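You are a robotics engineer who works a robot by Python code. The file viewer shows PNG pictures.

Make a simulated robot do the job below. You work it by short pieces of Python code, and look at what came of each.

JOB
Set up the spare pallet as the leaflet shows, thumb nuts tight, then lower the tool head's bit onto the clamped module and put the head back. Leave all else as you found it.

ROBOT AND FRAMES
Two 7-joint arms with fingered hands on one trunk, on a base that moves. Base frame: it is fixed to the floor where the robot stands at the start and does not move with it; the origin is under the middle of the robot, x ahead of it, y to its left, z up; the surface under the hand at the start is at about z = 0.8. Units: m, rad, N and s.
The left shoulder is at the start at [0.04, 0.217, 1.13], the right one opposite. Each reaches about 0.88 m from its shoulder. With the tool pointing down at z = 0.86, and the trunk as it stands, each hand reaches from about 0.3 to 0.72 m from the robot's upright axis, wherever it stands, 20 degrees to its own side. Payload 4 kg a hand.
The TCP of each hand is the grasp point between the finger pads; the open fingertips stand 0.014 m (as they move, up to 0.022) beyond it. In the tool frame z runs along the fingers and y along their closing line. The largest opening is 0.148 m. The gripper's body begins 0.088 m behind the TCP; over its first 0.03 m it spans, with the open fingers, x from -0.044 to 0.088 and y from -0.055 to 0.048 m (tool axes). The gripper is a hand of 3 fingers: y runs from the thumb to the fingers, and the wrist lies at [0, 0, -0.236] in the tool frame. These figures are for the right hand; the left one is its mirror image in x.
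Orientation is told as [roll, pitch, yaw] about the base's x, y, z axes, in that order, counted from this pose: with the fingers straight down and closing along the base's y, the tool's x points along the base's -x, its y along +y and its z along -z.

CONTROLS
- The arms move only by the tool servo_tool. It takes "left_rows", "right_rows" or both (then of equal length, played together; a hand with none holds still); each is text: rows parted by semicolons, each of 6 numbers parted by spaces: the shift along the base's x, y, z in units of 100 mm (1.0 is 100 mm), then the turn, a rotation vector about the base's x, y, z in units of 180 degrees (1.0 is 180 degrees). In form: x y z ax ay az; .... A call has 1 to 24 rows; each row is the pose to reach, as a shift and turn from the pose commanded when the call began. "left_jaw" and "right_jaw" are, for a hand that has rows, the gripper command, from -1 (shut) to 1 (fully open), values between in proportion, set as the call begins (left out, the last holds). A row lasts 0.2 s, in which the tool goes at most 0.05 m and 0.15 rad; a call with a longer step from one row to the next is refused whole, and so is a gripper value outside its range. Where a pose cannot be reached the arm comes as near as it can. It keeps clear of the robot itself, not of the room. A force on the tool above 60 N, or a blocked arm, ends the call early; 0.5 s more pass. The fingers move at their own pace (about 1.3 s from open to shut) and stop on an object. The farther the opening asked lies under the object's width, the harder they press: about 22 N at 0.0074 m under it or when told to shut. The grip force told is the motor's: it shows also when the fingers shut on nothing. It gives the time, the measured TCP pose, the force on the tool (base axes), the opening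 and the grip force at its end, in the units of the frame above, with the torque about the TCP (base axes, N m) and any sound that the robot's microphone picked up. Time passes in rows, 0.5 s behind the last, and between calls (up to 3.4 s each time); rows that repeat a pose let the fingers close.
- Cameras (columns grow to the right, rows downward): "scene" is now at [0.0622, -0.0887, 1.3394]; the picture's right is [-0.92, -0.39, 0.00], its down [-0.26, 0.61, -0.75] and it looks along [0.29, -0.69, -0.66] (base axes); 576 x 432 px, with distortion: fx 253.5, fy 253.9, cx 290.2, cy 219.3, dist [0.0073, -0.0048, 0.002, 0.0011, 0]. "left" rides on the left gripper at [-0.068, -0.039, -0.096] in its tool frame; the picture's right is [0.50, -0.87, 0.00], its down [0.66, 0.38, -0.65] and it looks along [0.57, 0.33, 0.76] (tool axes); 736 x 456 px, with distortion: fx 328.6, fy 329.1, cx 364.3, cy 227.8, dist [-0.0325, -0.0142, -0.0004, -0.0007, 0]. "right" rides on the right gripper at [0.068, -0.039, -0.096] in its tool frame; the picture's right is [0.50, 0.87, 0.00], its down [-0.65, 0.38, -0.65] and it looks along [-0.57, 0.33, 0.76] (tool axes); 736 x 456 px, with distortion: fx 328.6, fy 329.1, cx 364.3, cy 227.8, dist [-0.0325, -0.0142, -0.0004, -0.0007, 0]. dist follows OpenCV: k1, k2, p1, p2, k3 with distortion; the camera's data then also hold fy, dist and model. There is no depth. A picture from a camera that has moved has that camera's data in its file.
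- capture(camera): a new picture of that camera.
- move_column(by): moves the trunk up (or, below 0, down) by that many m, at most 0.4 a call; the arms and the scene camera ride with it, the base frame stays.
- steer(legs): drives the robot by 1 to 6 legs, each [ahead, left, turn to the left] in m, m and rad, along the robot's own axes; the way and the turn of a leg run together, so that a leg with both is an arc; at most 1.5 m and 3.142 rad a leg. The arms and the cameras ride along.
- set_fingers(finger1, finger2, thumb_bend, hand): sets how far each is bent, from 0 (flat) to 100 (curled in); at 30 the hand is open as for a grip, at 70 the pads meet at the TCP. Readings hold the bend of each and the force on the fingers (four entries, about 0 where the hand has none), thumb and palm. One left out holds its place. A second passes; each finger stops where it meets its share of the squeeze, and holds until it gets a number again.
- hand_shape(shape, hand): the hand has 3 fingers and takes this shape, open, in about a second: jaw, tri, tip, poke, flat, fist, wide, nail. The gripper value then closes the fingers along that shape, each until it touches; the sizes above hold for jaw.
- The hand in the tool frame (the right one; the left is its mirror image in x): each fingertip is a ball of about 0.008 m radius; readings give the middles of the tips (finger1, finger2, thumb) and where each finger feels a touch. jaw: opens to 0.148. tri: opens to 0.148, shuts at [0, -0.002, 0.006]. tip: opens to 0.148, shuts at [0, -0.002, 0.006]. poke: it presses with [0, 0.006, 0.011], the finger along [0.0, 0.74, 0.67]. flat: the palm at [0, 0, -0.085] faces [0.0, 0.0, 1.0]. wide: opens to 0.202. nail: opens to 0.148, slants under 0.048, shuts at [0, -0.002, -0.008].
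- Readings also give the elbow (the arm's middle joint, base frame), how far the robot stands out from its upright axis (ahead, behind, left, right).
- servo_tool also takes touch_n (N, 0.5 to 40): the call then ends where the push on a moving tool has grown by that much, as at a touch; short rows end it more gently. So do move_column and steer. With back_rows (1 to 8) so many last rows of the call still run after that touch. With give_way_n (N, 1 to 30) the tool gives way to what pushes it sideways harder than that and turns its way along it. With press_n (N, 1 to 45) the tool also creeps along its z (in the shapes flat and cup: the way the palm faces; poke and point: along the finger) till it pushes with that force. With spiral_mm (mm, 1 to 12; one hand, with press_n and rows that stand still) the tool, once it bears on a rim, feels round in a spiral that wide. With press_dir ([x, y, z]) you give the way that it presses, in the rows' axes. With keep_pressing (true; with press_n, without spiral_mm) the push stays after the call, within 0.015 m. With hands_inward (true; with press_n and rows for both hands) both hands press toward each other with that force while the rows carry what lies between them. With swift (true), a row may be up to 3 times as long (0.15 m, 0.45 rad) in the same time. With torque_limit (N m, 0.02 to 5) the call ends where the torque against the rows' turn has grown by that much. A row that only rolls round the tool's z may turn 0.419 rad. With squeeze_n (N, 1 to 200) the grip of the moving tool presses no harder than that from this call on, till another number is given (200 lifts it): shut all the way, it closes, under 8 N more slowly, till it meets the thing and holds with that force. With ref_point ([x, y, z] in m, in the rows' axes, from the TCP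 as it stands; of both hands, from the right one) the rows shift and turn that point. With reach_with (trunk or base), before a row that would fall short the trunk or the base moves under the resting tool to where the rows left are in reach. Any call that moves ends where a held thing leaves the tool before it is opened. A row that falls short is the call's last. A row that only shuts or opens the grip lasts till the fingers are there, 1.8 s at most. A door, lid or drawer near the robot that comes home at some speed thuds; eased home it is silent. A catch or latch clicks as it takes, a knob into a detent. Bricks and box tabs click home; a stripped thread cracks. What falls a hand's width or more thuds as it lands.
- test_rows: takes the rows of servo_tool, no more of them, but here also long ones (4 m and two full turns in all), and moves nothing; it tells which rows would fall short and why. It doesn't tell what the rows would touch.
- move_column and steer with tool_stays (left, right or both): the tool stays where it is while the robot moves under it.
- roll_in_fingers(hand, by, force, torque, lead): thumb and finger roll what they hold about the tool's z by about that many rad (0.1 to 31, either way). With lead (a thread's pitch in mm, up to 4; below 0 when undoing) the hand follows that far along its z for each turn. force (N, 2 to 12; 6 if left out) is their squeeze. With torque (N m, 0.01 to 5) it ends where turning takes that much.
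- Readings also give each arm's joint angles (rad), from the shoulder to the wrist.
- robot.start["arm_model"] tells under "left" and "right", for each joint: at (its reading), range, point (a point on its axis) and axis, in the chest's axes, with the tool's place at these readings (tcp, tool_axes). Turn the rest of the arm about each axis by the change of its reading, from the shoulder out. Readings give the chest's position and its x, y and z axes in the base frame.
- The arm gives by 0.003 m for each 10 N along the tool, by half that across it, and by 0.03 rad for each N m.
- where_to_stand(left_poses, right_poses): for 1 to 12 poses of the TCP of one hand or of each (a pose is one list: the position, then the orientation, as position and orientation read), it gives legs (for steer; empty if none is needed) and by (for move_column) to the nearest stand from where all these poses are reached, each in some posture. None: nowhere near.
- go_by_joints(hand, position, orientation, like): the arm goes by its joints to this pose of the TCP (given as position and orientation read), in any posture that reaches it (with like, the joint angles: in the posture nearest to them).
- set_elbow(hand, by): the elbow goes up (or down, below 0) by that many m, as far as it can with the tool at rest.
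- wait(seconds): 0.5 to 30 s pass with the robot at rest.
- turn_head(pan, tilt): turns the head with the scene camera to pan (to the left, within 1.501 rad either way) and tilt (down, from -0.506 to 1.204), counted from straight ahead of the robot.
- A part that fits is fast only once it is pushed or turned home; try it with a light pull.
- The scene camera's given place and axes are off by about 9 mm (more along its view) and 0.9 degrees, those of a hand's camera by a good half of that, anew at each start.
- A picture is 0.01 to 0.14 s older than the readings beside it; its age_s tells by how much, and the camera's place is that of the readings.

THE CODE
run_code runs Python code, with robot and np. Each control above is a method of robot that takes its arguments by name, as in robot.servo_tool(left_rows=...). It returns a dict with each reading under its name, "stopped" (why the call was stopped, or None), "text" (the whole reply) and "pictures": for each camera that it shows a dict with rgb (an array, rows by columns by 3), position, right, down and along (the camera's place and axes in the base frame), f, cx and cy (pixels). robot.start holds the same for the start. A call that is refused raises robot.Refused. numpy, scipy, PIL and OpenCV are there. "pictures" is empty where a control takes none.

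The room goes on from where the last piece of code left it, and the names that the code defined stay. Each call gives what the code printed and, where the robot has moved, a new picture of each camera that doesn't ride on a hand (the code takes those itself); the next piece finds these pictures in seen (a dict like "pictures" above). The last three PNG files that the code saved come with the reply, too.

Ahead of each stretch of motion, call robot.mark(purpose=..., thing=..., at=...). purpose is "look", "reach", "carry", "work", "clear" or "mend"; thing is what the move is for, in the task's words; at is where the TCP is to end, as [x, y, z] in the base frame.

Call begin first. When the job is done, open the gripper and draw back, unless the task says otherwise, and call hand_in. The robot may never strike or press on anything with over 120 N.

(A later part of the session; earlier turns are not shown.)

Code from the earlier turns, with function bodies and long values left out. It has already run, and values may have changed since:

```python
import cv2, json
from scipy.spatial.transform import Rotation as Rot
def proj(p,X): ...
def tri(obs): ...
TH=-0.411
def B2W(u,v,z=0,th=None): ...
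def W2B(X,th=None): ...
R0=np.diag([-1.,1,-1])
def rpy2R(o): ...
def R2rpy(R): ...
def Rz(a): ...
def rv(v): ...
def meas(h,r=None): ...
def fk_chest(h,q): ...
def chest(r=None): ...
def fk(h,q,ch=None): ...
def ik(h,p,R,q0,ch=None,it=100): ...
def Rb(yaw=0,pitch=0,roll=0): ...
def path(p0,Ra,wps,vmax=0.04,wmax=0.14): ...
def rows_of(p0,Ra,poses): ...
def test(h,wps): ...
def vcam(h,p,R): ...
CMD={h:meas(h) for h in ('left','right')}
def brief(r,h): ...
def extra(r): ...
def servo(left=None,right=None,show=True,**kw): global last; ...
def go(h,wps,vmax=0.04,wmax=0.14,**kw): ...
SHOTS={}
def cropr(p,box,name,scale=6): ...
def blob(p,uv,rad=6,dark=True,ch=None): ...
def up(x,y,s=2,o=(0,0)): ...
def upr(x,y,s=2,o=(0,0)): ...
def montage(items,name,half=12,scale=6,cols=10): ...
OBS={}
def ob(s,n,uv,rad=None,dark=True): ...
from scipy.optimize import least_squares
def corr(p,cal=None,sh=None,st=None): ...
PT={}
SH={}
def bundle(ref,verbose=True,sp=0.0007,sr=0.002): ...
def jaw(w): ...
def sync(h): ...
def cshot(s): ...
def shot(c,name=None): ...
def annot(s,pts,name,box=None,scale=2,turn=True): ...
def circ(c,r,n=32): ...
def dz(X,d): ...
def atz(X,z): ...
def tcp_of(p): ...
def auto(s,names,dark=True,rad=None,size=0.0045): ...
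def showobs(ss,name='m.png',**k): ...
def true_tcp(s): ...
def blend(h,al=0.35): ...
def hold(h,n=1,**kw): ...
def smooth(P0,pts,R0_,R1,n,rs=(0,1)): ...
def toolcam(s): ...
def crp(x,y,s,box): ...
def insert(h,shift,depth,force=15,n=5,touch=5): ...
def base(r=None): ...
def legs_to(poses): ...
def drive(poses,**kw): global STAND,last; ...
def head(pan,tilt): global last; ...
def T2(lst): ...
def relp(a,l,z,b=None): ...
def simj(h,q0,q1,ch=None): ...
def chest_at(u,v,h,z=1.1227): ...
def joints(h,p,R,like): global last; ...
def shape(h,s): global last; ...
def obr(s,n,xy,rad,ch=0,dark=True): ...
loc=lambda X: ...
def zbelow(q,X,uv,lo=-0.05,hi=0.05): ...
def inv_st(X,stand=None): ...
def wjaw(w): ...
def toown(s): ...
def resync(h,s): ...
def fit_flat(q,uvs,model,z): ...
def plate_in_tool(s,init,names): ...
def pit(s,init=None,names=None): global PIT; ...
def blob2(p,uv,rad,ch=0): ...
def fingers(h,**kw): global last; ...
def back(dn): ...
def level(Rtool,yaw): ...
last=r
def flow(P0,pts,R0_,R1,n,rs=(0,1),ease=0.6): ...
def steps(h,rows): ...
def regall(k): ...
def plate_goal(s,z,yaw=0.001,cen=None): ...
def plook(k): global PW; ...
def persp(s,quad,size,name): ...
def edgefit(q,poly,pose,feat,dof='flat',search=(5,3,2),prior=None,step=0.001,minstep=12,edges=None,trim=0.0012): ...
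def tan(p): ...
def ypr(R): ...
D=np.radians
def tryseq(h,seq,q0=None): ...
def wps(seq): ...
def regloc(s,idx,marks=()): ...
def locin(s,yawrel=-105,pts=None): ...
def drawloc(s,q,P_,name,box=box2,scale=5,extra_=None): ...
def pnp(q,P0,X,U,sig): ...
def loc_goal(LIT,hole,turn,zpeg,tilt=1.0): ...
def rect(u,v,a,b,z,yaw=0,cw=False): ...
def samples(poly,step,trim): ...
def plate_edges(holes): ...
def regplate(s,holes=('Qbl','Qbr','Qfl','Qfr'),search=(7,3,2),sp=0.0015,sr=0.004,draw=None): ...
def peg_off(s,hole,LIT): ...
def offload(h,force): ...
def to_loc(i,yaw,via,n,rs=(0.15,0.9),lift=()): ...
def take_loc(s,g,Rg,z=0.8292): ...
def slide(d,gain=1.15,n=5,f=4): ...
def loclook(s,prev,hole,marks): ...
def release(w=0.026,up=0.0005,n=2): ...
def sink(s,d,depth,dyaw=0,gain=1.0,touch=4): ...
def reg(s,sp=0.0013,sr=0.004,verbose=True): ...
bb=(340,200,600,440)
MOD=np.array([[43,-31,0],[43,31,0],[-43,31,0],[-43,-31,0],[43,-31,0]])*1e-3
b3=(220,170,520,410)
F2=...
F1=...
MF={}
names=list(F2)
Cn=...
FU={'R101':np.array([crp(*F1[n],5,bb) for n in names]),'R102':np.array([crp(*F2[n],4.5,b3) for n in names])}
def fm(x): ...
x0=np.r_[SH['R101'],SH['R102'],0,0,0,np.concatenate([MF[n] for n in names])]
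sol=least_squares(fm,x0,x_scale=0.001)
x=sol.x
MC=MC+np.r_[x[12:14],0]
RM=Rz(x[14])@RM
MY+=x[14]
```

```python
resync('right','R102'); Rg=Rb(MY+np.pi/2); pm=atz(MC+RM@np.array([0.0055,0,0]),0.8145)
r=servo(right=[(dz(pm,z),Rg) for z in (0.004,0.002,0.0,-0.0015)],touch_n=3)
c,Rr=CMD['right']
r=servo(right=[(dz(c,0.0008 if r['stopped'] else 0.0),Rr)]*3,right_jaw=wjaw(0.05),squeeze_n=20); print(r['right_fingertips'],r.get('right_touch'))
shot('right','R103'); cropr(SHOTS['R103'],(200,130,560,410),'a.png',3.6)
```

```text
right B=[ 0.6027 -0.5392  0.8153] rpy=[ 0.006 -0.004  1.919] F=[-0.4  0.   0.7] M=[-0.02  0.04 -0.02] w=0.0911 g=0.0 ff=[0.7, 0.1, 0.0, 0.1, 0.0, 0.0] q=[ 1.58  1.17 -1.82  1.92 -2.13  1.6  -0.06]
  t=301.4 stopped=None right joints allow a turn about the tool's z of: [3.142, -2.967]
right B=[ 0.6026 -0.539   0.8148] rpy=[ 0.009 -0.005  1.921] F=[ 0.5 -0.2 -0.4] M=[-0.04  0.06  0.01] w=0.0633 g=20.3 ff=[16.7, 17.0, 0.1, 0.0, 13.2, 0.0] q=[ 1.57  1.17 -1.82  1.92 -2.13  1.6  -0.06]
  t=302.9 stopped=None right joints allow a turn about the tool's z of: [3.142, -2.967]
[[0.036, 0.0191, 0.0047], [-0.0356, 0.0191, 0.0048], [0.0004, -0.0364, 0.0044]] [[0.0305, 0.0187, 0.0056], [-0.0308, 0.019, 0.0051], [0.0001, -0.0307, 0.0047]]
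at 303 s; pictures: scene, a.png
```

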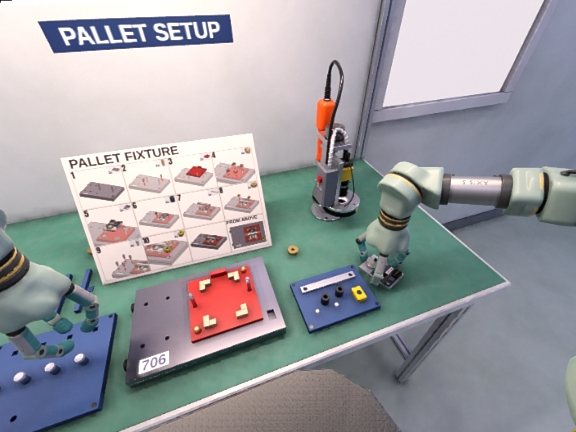

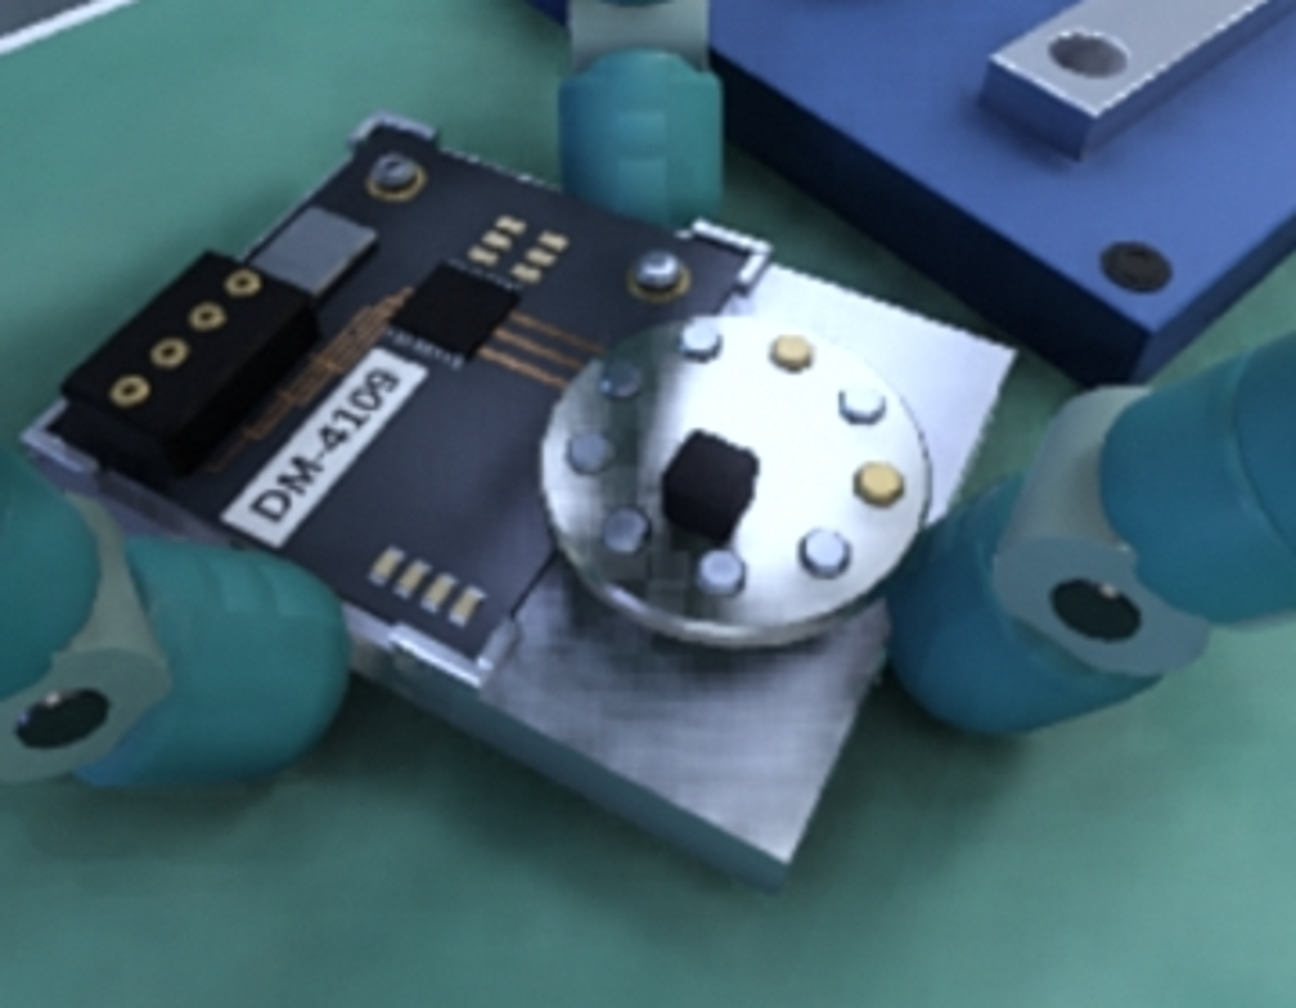

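```python
def modfit(s,init,prior=(.004,.004,.002,.05,.05,.05)):
    "module in the tool frame from the connector's rings, the label and the platform corners"
    tc=toolcam(s); t,R=init; a=SHOTS[s]['rgb'].astype(float)
    for it in range(2):
        X=[];U=[]
        for n in ['r1','r2','r3','r4']:
            U.append(blob(SHOTS[s],proj(tc,t+R@MF[n])[0],7,False,0)); X.append(MF[n])
        (t,R),x,e=pnp(tc,(t,R),X,U,prior)
    return (t,R),e
b4=(200,130,560,410)
G3=dict(r1=(129,389),r2=(168,351),r3=(206,316),r4=(242,282),l1=(222,517),l2=(277,549),l3=(428,367),l4=(373,344),sA=(395,169),sB=(659,262),d1=(700,340),d2=(619,378),d3=(588,451),c1=(791,866),c2=(1018,351))
RMT=np.array([[0,-1,0],[-1,0,0],[0,0,-1.]])
MIT,x,e=pnp(toolcam('R103'),(np.array([0,0.012,0.0045]),RMT),[MF[n] for n in G3],[crp(*v,3.6,b4) for v in G3.values()],[.005,.005,.003,.05,.05,.05]); print(MIT[0],x,e)
NC=B2W(0.6239,-0.1651,0.848); RN=Rz(TH+np.pi)
Rt=RN@MIT[1].T; pt=NC-Rt@MIT[0]; print(W2B(pt),ypr(Rt@R0))
for n in ['s1','s2']:
    w=Rt.T@(PT[n]-pt); tip=np.array(last['right_fingertips'][0 if w[0]>0 else 1]); e_=np.array([np.sign(w[0])*0.866,0.5]); nrm=np.array([-e_[1]*np.sign(w[0]),abs(e_[0])])
    print(n,np.round(w,4),'radial',round(w[:2]@e_,4),'lateral',round(w[:2]@nrm,4),'tip lateral',round(tip[:2]@nrm,4))
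print(test('right',[(B2W(0.60,-0.53,0.88),Rb(MY+np.pi/2)),(B2W(0.60,-0.4,0.9),Rb(D(190))),(B2W(0.61,-0.25,0.91),Rb(D(260))),(atz(pt,0.91),Rt),(pt,Rt)]))
```

```text
[-0.      0.0129  0.0024] [ -0.9   0.    2.1   3.3 -14.2  15.9] [ 0.1 -0.4  0.1 -0.  -0.   0.4  0.1  0.6  1.  -0.5  0.6  0.1 -0.3 -0.4 -0.  -0.9 -0.8  0.4  0.1 -0.3 -0.6 -0.7 -0.9 -0.3 -0.8  0.1  0.7  0.7  0.4  1.1]
[ 0.6109 -0.1649  0.8502] [ 0.0142  0.0034 -1.5866]
s1 [ 0.0581  0.0171 -0.028 ] radial 0.0589 lateral -0.0142 tip lateral -0.0015
s2 [-0.0573  0.0199 -0.0276] radial 0.0596 lateral -0.0114 tip lateral -0.0013
every row is in reach
right fingertips at the last pose, as now bent (base frame): [[0.527, -0.37, 0.845], [0.497, -0.435, 0.845], [0.462, -0.38, 0.845]]
at 303 s; pictures: scene
```

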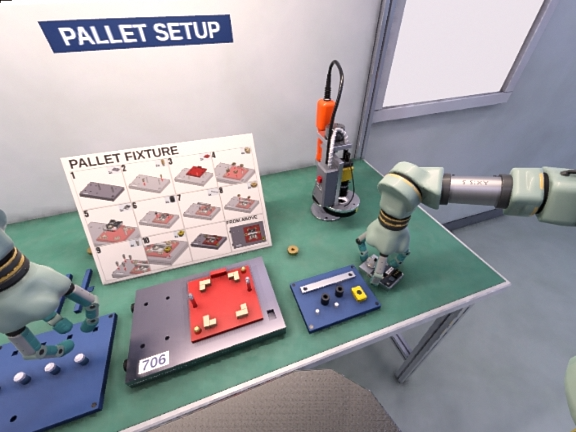

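```python
robot.mark(purpose='mend',thing='module',at=list(map(float,CMD['right'][0])))
c,Rr=CMD['right']; Rr2=rv(np.array([0,0,0.012]))@Rr
r=servo(right=[(c,Rr)],right_jaw=wjaw(0.083),show=False)
p1=c+Rr@np.array([0,0.0072,0])
r=servo(right=[(dz(0.5*(c+p1),0.001),Rr2),(dz(p1,0.0008),Rr2),(p1,Rr2)])
r=servo(right=[(p1,Rr2)]*2,right_jaw=wjaw(0.0675)); print(r['right_fingertips'],r.get('right_touch'))
shot('right','R104'); cropr(SHOTS['R104'],b4,'a.png',3.6)
```

```text
right B=[ 0.5949 -0.5412  0.8155] rpy=[-0.001  0.002  1.929] F=[ 1.  -0.1  0.2] M=[0.01 0.03 0.02] w=0.0835 g=0.0 ff=[0.1, 0.9, 0.0, 0.0, 0.0, 0.1] q=[ 1.58  1.19 -1.83  1.96 -2.14  1.6  -0.05]
  t=305.5 stopped=None right joints allow a turn about the tool's z of: [3.142, -2.967]
right B=[ 0.5947 -0.5411  0.8153] rpy=[-0.001  0.002  1.929] F=[0.  0.2 2. ] M=[ 0.    0.07 -0.01] w=0.0690 g=4.8 ff=[3.5, 4.0, 0.0, 0.0, 1.5, 0.1] q=[ 1.58  1.19 -1.83  1.96 -2.14  1.6  -0.05]
  t=307.2 stopped=None right joints allow a turn about the tool's z of: [3.142, -2.967]
[[0.0386, 0.02, 0.0058], [-0.0375, 0.0207, 0.0056], [0.0, -0.0416, 0.0053]] [[0.0317, 0.022, 0.0089], [-0.0329, 0.0209, 0.009], [0.0002, -0.035, 0.0055]]
at 307 s; pictures: scene, a.png
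```

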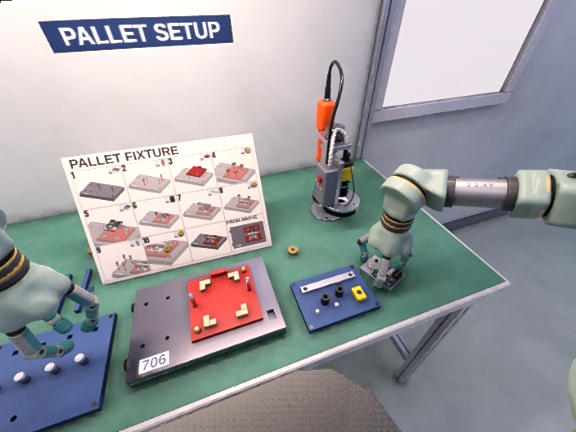

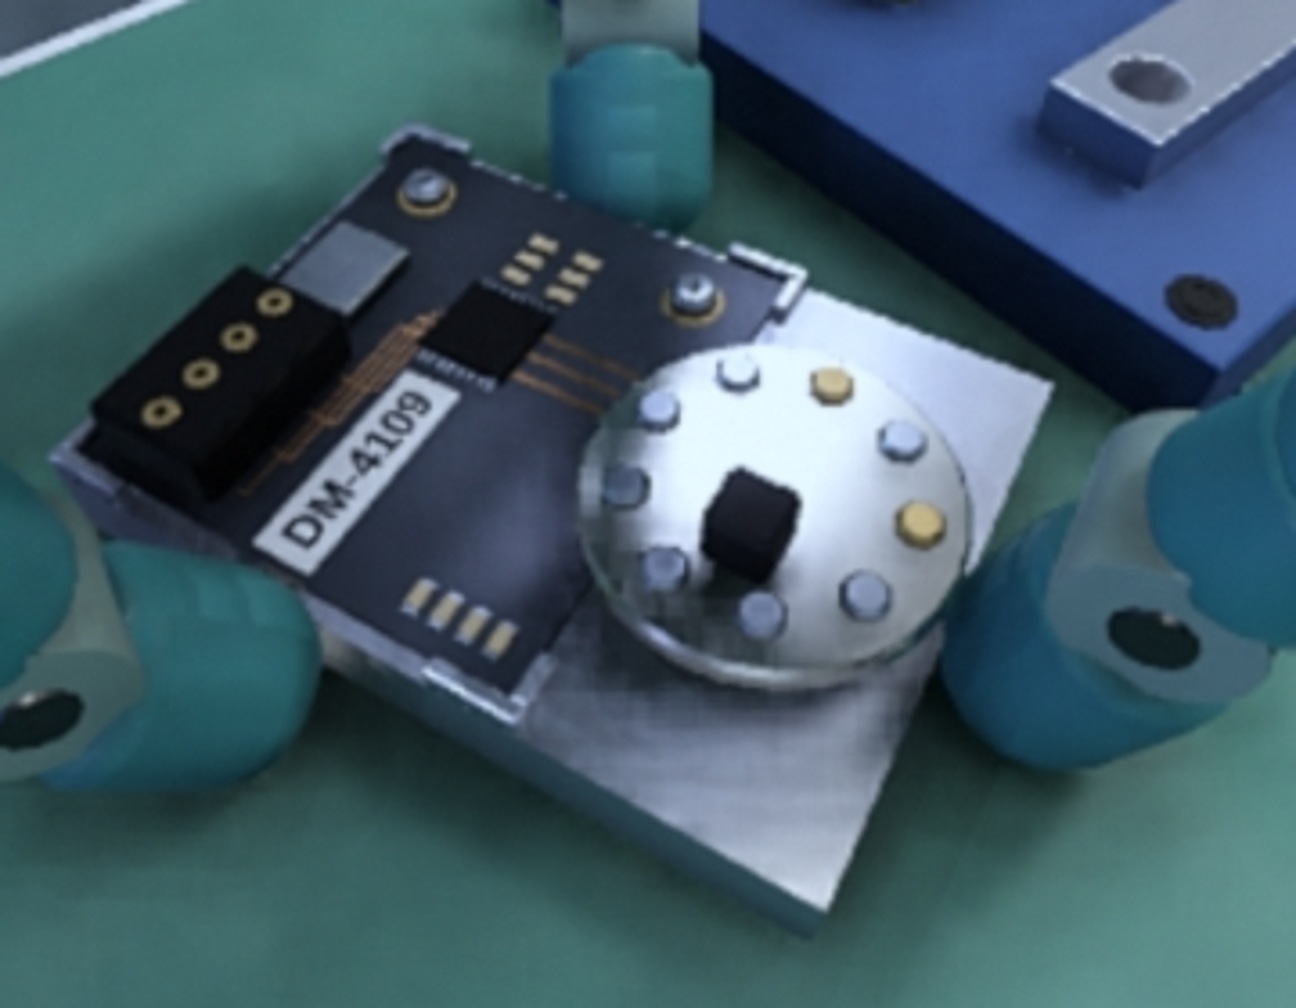

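```python
print(last['right_bend'])
r=fingers('right',finger1=62,finger2=62)
shot('right','R105'); cropr(SHOTS['R105'],b4,'a.png',3.6)
```

```text
[51.0, 51.0, 51.0]
right B=[ 0.5956 -0.5412  0.8158] rpy=[0.004 0.001 1.927] F=[-0.6 -0.5  6. ] M=[-0.05  0.12  0.  ] w=0.0576 g=8.7 ff=[7.7, 6.7, 0.0, 0.0, 2.4, 0.0] q=[ 1.58  1.19 -1.83  1.95 -2.14  1.6  -0.05] 
   [[0.0372, 0.0201, 0.0069], [-0.0365, 0.0197, 0.0075], [0.0, -0.0416, 0.0053]] [[0.0337, 0.0208, 0.011], [-0.0331, 0.0213, 0.0117], [0.0001, -0.0352, 0.0066]] [51.0, 51.0, 51.0] None
at 308 s; pictures: scene, a.png
```

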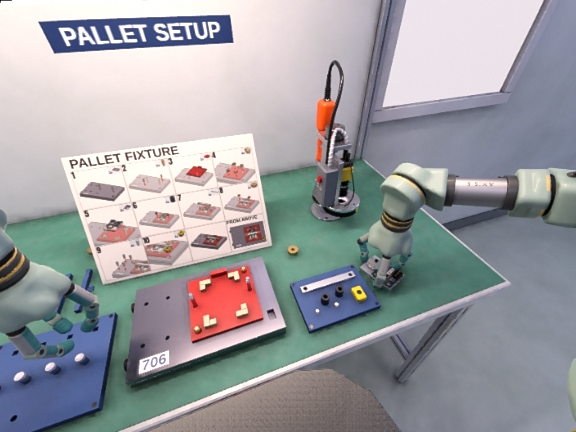

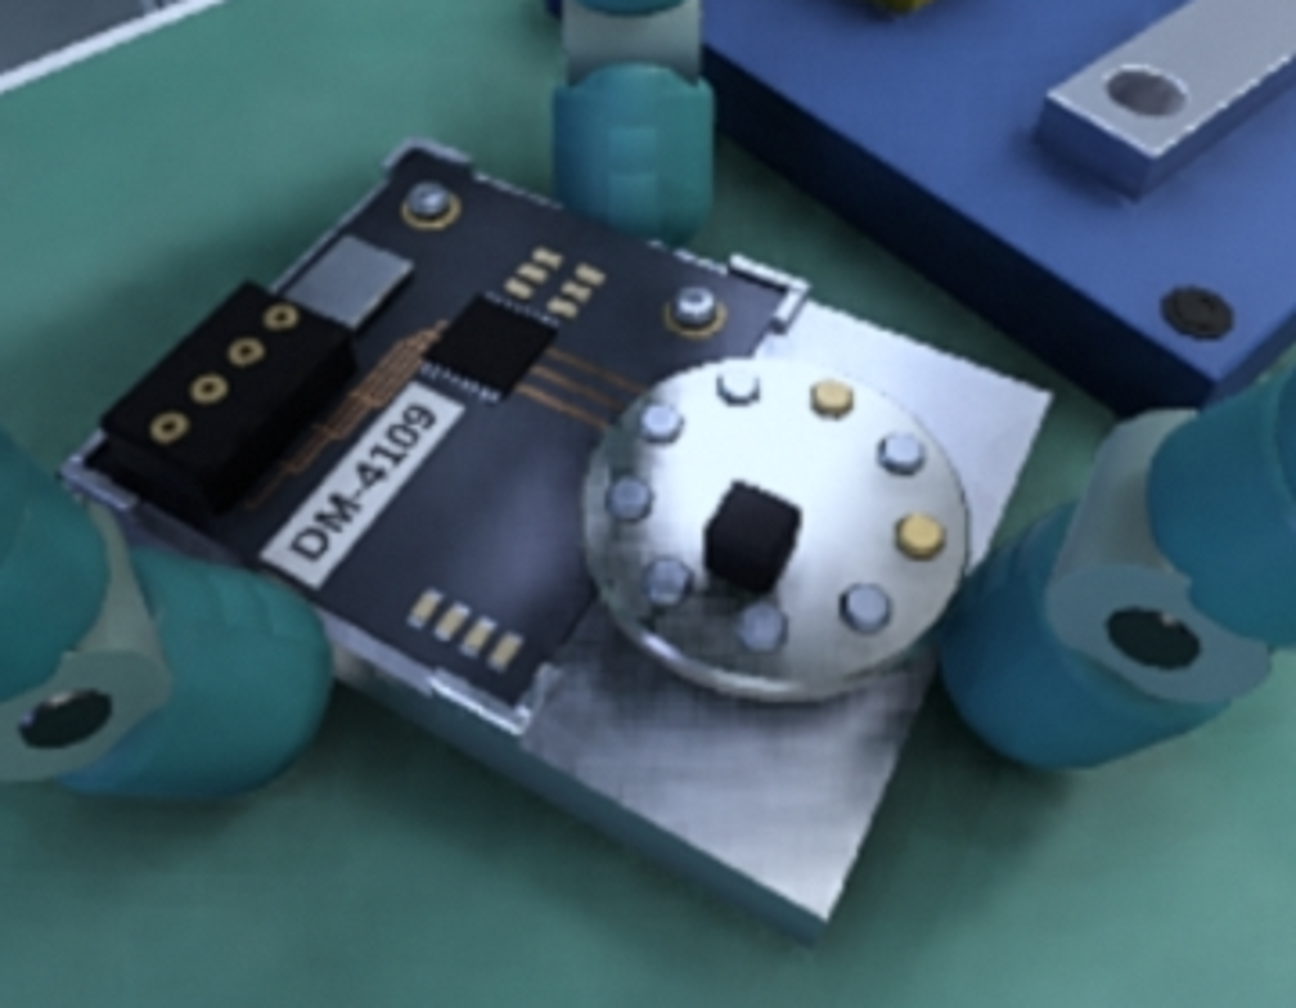

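```python
robot.mark(purpose='carry',thing='module',at=list(map(float,pt)))
c,Rr=CMD['right']
r=servo(right=[(dz(c,z),Rr) for z in (0.0015,0.003,0.006,0.012,0.02)]); print(r['right_fingertips'],r.get('right_touch'),r['right_mean force'])
shot('right','R106'); cropr(SHOTS['R106'],b4,'a.png',3.6)
```

```text
right B=[ 0.5948 -0.5413  0.833 ] rpy=[0.001 0.003 1.931] F=[ 0.  -0.1  0. ] M=[-0.   -0.02  0.01] w=0.0576 g=5.5 ff=[3.9, 4.0, 0.0, 0.0, 2.6, 0.0] q=[ 1.62  1.2  -1.82  1.97 -2.13  1.65 -0.08]
  t=309.6 stopped=None right joints allow a turn about the tool's z of: [3.142, -2.967]
Traceback (most recent call last):
  File "code157", line 4, in <module>
    r=servo(right=[(dz(c,z),Rr) for z in (0.0015,0.003,0.006,0.012,0.02)]); print(r['right_fingertips'],r.get('right_touch'),r['right_mean force'])
                                                                                                                             ~^^^^^^^^^^^^^^^^^^^^
KeyError: 'right_mean force'
at 310 s; pictures: scene
```

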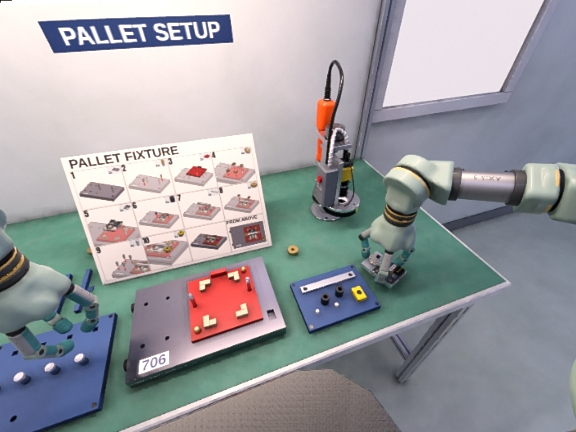

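```python
print(last['right_fingertips'],last.get('right_touch'))
shot('right','R106'); cropr(SHOTS['R106'],b4,'b.png',3.6)
r=fingers('right',finger1=64,finger2=64)
shot('right','R107'); cropr(SHOTS['R107'],b4,'a.png',3.6)
```

```text
[[0.0359, 0.0209, 0.0082], [-0.0365, 0.0197, 0.0075], [0.0, -0.0416, 0.0053]] [[0.0307, 0.0204, 0.0081], [-0.0303, 0.0198, 0.0086], [-0.0007, -0.0359, 0.0064]]
right B=[ 0.5948 -0.5417  0.8332] rpy=[0.001 0.003 1.931] F=[-0.1 -0.  -1.6] M=[ 0.01 -0.02  0.02] w=0.0573 g=6.3 ff=[4.9, 4.8, 0.1, 0.1, 3.1, 0.0] q=[ 1.62  1.2  -1.81  1.97 -2.13  1.65 -0.08] 
   [[0.0373, 0.0195, 0.0085], [-0.037, 0.0198, 0.0086], [0.0, -0.0416, 0.0053]] [[0.0308, 0.0199, 0.0082], [-0.0312, 0.02, 0.0086], [0.0002, -0.0355, 0.0056]] [51.0, 51.0, 51.0] None
at 310 s; pictures: scene, b.png, a.png
```

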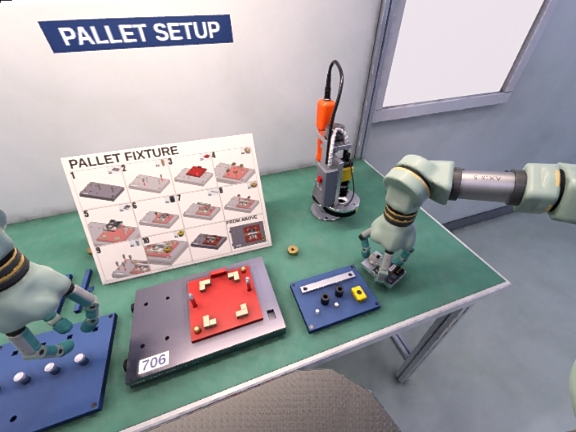

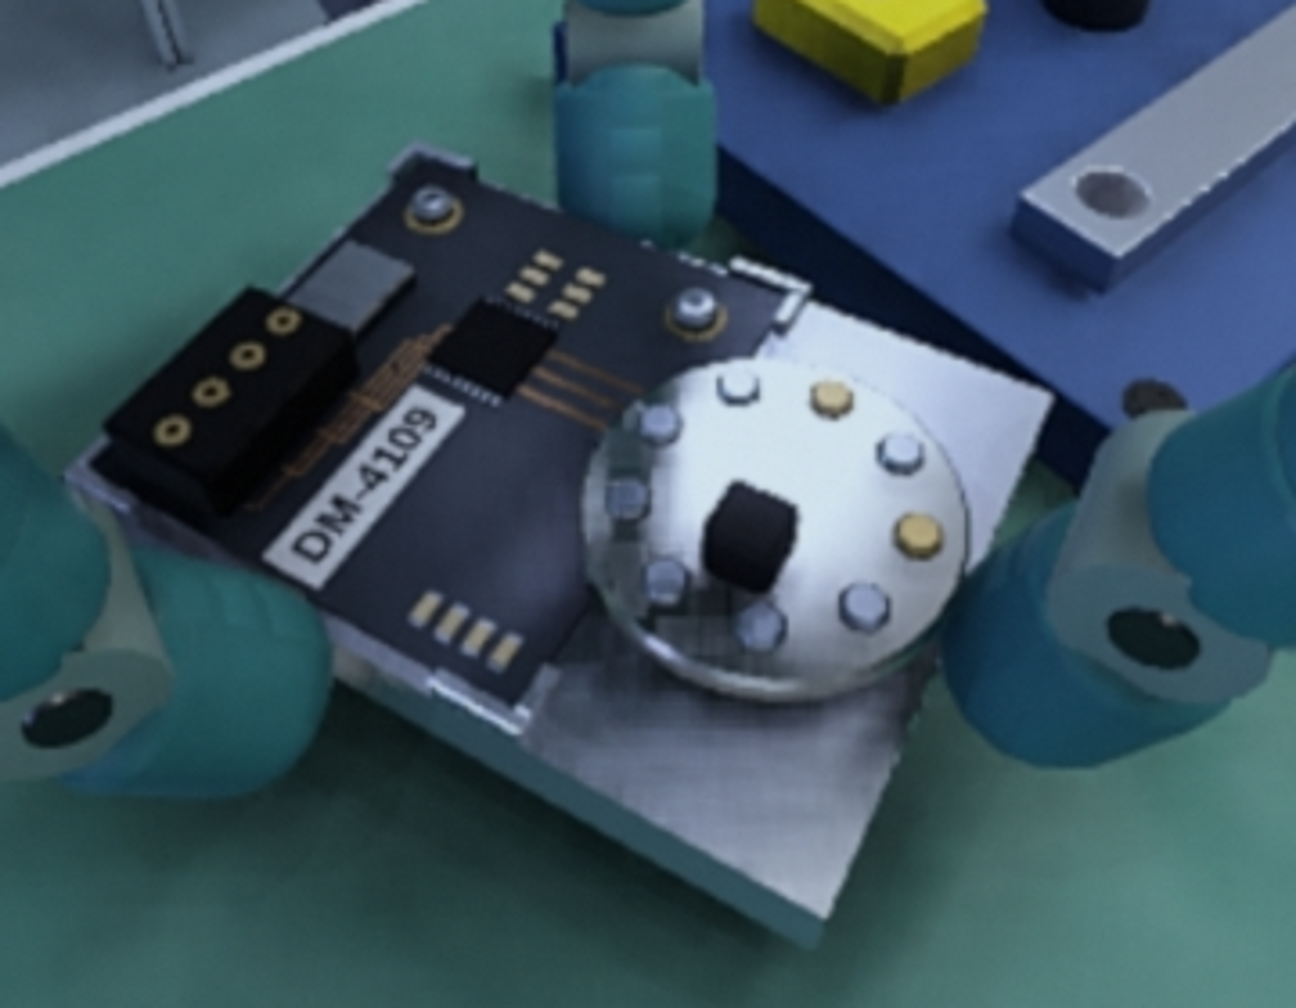

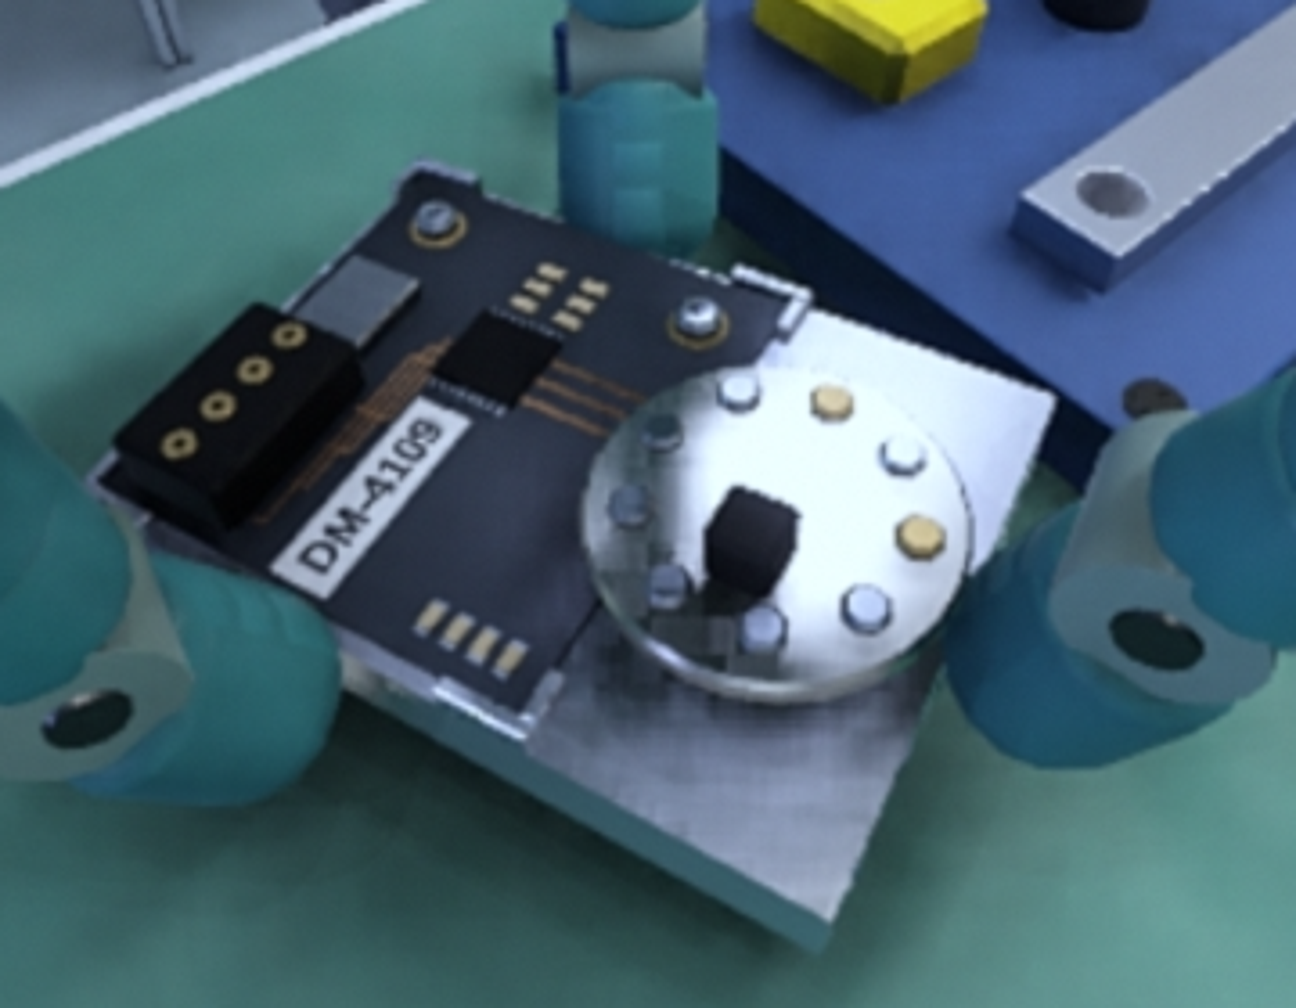

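```python
def modtrack(s,prev,Pprev,prior=(.003,.003,.003,.06,.06,.04)):
    "follow the module's features from an earlier picture by template matching"
    A=SHOTS[prev]['rgb'].astype(np.float32); Bm=SHOTS[s]['rgb'].astype(np.float32); X=[];U=[];used=[]
    for n,uv in MOBS[prev].items():
        h=7; T=cv2.getRectSubPix(A,(2*h+1,2*h+1),tuple(map(float,uv))); cx,cy=np.round(uv).astype(int); w=14
        S=Bm[cy-w-h:cy+w+h+1,cx-w-h:cx+w+h+1]; M=cv2.matchTemplate(S,T,cv2.TM_CCOEFF_NORMED)
        yy,xx=np.mgrid[-w:w+1,-w:w+1]; M2=M-0.002*(xx**2+yy**2)*0.5
        j,i=np.unravel_index(M2.argmax(),M.shape)
        if M[j,i]<0.7 or min(i,j)<1 or max(i,j)>=2*w: continue
        sub=lambda a,b,c:0.5*(a-c)/min(a-2*b+c,-1e-6)
        U.append([cx+i-w+sub(*M[j,i-1:i+2]),cy+j-w+sub(*M[j-1:j+2,i])]); X.append(MF[n]); used.append(n)
    keep=np.ones(len(X),bool)
    for it in range(3):
        P_,x,e=pnp(toolcam(s),Pprev,np.array(X)[keep],np.array(U)[keep],prior)
        ee=np.abs(proj(toolcam(s),P_[0]+np.array(X)@P_[1].T)-U).max(1); keep=ee<max(1.5,0.7*ee[keep].max()) if ee[keep].max()>1.5 else keep
    MOBS[s]={n:np.array(u) for n,u,k in zip(used,U,keep) if k}
    print(s,'module in tool',P_[0],np.round(Rot.from_matrix(P_[1]@RMT.T).as_rotvec(),4),'n',keep.sum(),'max',round(ee[keep].max(),2)); return P_
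G7=dict(r1=(179,444),r2=(217,405),r3=(254,369),r4=(288,335),l1=(271,570),l2=(327,600),l3=(472,419),l4=(420,396),sA=(436,213),sB=(698,312),d1=(739,391),d2=(663,431),d3=(629,505),c1=(832,920),c2=(1057,397))
MOBS={'R107':{n:crp(*v,3.6,b4) for n,v in G7.items()}}
MIT,x,e=pnp(toolcam('R107'),MIT,[MF[n] for n in G7],list(MOBS['R107'].values()),[.005,.005,.005,.08,.08,.05]); print(MIT[0],Rot.from_matrix(MIT[1]@RMT.T).as_rotvec(),e)
shot('right','R108'); MIT=modtrack('R108','R107',MIT)
Rt=RN@MIT[1].T; pt=NC-Rt@MIT[0]; print(W2B(pt),ypr(Rt@R0))
for n in ['s1','s2']:
    w=Rt.T@(atz(PT[n],0.875)-pt); tip=np.array(last['right_fingertips'][0 if w[0]>0 else 1]); e_=np.array([np.sign(w[0])*0.866,0.5]); nrm=np.array([-e_[1]*np.sign(w[0]),abs(e_[0])])
    print(n,np.round(w,4),'radial',round(w[:2]@e_,4),'lateral',round(w[:2]@nrm,4),'tip lateral',round(tip[:2]@nrm,4))
print([np.round(W2B(pt+Rt@np.array(t)),4) for t in last['right_fingertips']])
```

```text
[0.0003 0.0078 0.0074] [ 0.0392 -0.0115 -0.0018] [-0.5 -0.2 -0.2 -0.1 -0.2  0.3 -0.2  0.5  0.7 -0.2  0.9 -0.2 -0.1  0.3  0.8 -0.3 -0.8 -0.4  0.2  0.4 -0.7 -0.8  0.1 -0.2 -1.   0.   0.2 -0.   0.6  1. ]
R108 module in tool [0.0003 0.0078 0.0074] [ 0.0389 -0.0116 -0.0021] n 15 max 1.13
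[ 0.6158 -0.1654  0.8551] [ 0.0389  0.0117 -1.5726]
s1 [ 0.0586  0.0134 -0.0187] radial 0.0574 lateral -0.0177 tip lateral -0.0018
s2 [-0.0568  0.0146 -0.02  ] radial 0.0565 lateral -0.0158 tip lateral -0.0014
[array([ 0.6357, -0.1281,  0.8478]), array([ 0.6359, -0.2024,  0.8468]), array([ 0.5745, -0.1653,  0.8482])]
at 310 s; pictures: none, as the robot has not moved
```

```python
sync('right'); c,Rr=CMD['right']; ph=dz(pt,0.0175)
turn=(ypr(Rt@R0)[2]-ypr(Rr@R0)[2])%(2*np.pi); tilt=Rot.from_matrix(Rr.T@Rz(-turn)@Rt).as_rotvec()
pos=flow(c,[B2W(0.592,-0.53,0.865),B2W(0.59,-0.44,0.90),B2W(0.605,-0.28,0.912),atz(ph,0.912)+B2W(-0.002,-0.012),atz(ph,0.902)],Rr,Rr,24,ease=0.4)
rows=[]
for i,(p_,_) in enumerate(pos):
    t=np.clip((i-0.3)/21.5,0,1); t=0.9*t+0.1*(3*t*t-2*t**3); rows.append((p_,Rz(turn*t)@Rr@rv(tilt*t)))
print(steps('right',rows),turn)
r=servo(right=rows); print(r['right_fingertips'],r.get('right_touch'))
for cam,n in (('right','R109'),('left','L109'),('scene','S109')): shot(cam,n)
MIT=modtrack('R109','R108',MIT); regplate('R109',holes=(),draw='a.png'); cropr(SHOTS['L109'],(280,0,520,200),'b.png',5)
```

```text
(np.float64(0.020736413942322937), np.float64(0.13569707188674215)) 2.779585307179586
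right B=[ 0.6149 -0.1622  0.9028] rpy=[ 0.039  0.008 -1.573] F=[-0.1  0.2 -0.9] M=[0.   0.02 0.01] w=0.0571 g=5.9 ff=[4.9, 5.1, 0.0, 0.0, 2.5, 0.1] q=[ 1.82  0.23 -1.84  1.84 -1.89  1.55 -2.02]
  t=315.8 stopped=None right joints allow a turn about the tool's z of: [5.585, -0.873]
[[0.0373, 0.0195, 0.0085], [-0.0368, 0.0192, 0.0088], [0.0, -0.0416, 0.0053]] [[0.0314, 0.0205, 0.0094], [-0.0314, 0.0193, 0.009], [0.0004, -0.0367, 0.0056]]
R109 module in tool [0.0003 0.0079 0.0075] [ 0.0275 -0.0012 -0.0134] n 13 max 0.97
R109 shift [-2.6  0.3  1.4  0.6  0.4 -0.5] edges [48] of 48 med 0.16
at 316 s; pictures: scene, a.png, b.png
```

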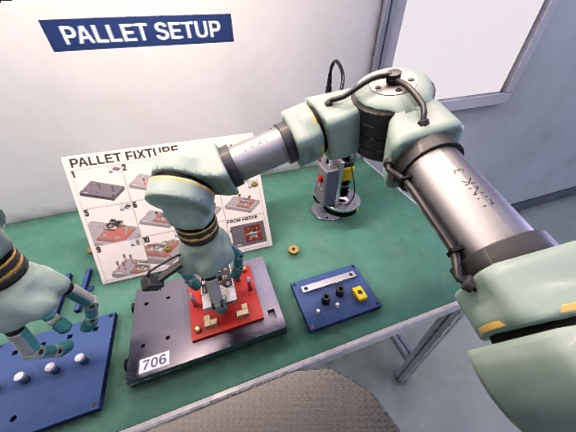

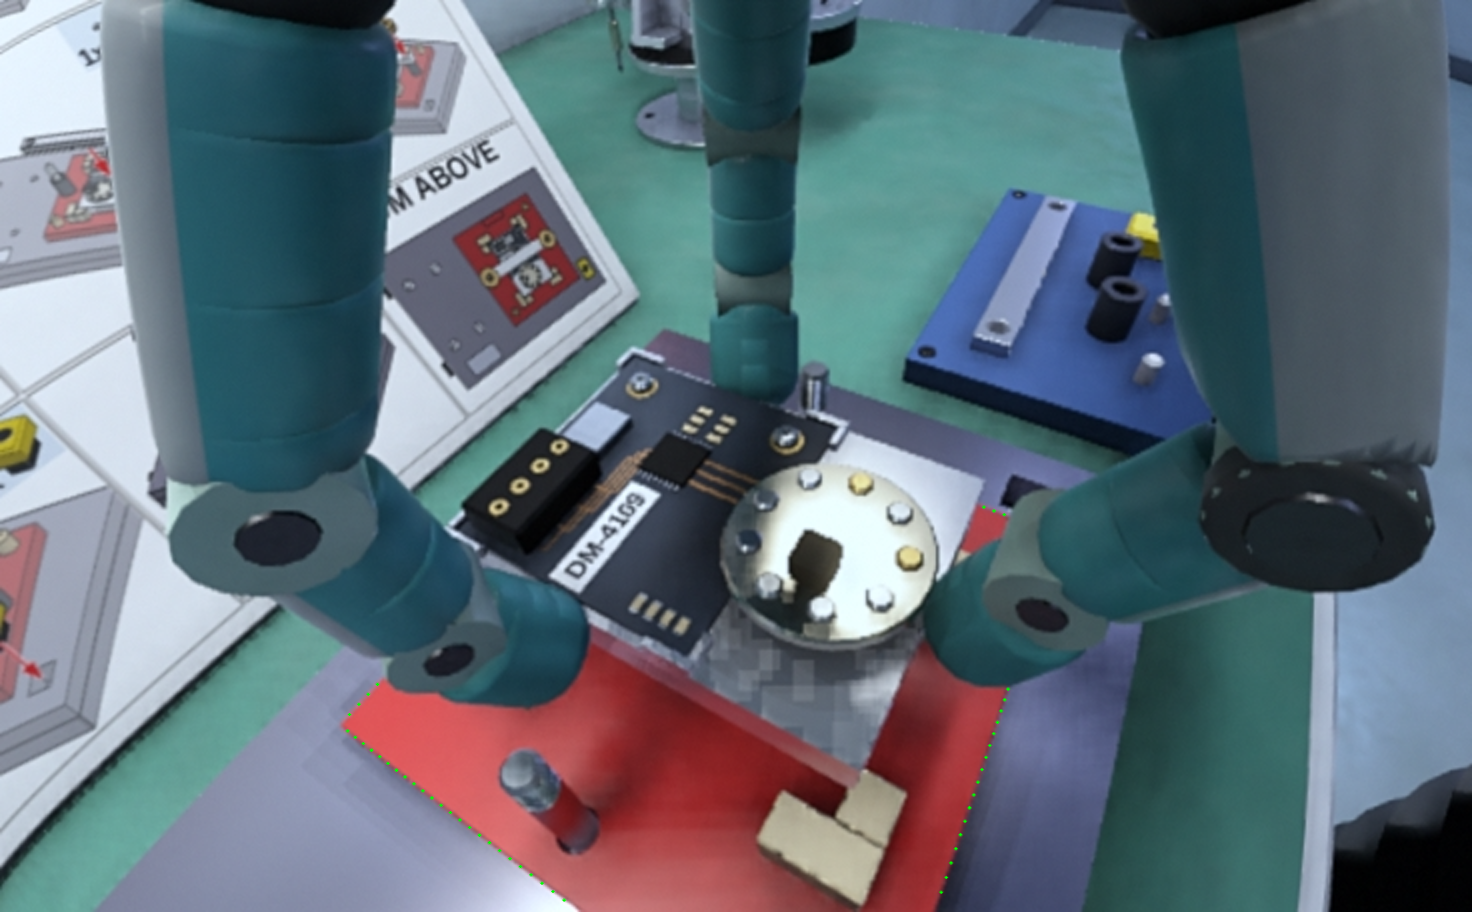

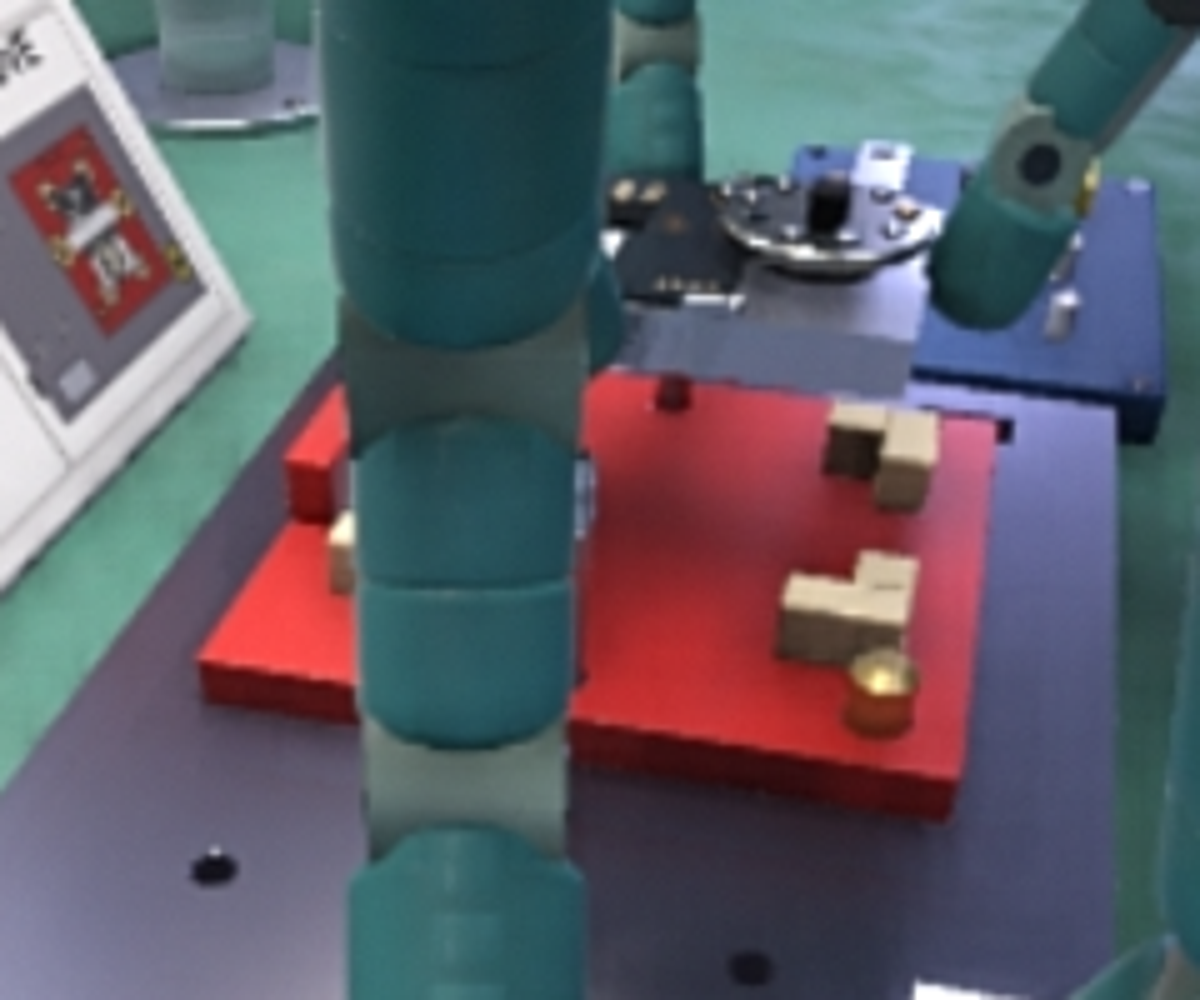

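```python
auto('R109',['RbL','RbR'],rad=5); regplate('R109',holes=())
SH['L109']=SH['L101'].copy(); regplate('L109',holes=())
def modworld(k):
    a,Ra=true_tcp('R%d'%k); Pw=(a+Ra@MIT[0],Ra@MIT[1]); print('tcp',W2B(a),'module off',np.round(W2B(Pw[0]-NC)*1000,1),'rot',np.round(Rot.from_matrix(Rz(-TH)@Pw[1]@RN.T@Rz(TH)).as_rotvec(),4),'cmd-true',np.round(W2B(CMD['right'][0]-a)*1000,1))
    annot('L%d'%k,dict(a=Pw[0]+MOD@Pw[1].T,b=Pw[0]+(MOD-[0,0,0.01])@Pw[1].T),'b.png',box=(280,0,520,200),scale=5); return Pw
Pw=modworld(109)
def modgo(k,Pw,z,n,gain=1.0,**kw):
    resync('right','R%d'%k); c,Rr=CMD['right']; Q=rv(0.8*Rot.from_matrix(RN@Pw[1].T).as_rotvec())
    d=atz(NC,z)-Pw[0]; rows=[]
    for i in range(1,n+1):
        t=min(1,2.5*i/n); s=i/n; s=0.5*s+0.5*np.sin(s*np.pi/2)
        rows.append((c+np.r_[gain*d[:2]*t,d[2]*s],rv(t*Rot.from_matrix(Q).as_rotvec())@Rr))
    return servo(right=rows,**kw)
r=modgo(109,Pw,0.8635,6)
for cam,n in (('right','R110'),('left','L110')): shot(cam,n)
MIT=modtrack('R110','R109',MIT); regplate('R110',holes=()); auto('R110',['RbL','RbR'],rad=5); regplate('R110',holes=(),draw='a.png'); SH['L110']=SH['L109'].copy(); Pw=modworld(110)
```

```text
R109 shift [-2.6  0.2  1.4  2.7  0.7 -1.4] edges [48] of 48 med 0.18 {'RbL': [-0.2, -0.0], 'RbR': [-0.0, -0.2]}
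L109 shift [-0.5 -1.2  0.3  4.1 -2.6 -0.9] edges [108] of 116 med 0.17 
tcp [ 0.6125 -0.1623  0.9028] module off [-3.2  3.2 47.6] rot [ 0.0088 -0.011   0.0119] cmd-true [ 3.3 -3.1 -0.8]
right B=[ 0.6186 -0.1665  0.8717] rpy=[ 0.028 -0.002 -1.58 ] F=[-0.   0.3 -1.6] M=[ 0.01  0.   -0.04] w=0.0571 g=6.3 ff=[4.9, 4.9, 0.0, 0.0, 2.5, 0.1] q=[ 1.77  0.23 -1.87  1.82 -1.92  1.52 -2.02]
  t=318.0 stopped=None right joints allow a turn about the tool's z of: [5.585, -1.047]
R110 module in tool [0.0004 0.0078 0.0073] [ 0.0284 -0.0012 -0.0127] n 13 max 1.05
R110 shift [-1.7  0.5  1.   1.1 -2.3 -1.9] edges [80] of 85 med 0.19 
R110 shift [-1.7  0.6  1.   0.7 -2.2 -2. ] edges [80] of 85 med 0.20 {'RbL': [-0.0, 0.1], 'RbR': [-0.0, 0.0]}
tcp [ 0.6181 -0.1665  0.8717] module off [ 2.2 -1.1 16.5] rot [0.0012 0.0021 0.0038] cmd-true [-2.4  1.  -1. ]
at 318 s; pictures: scene, a.png, b.png
```

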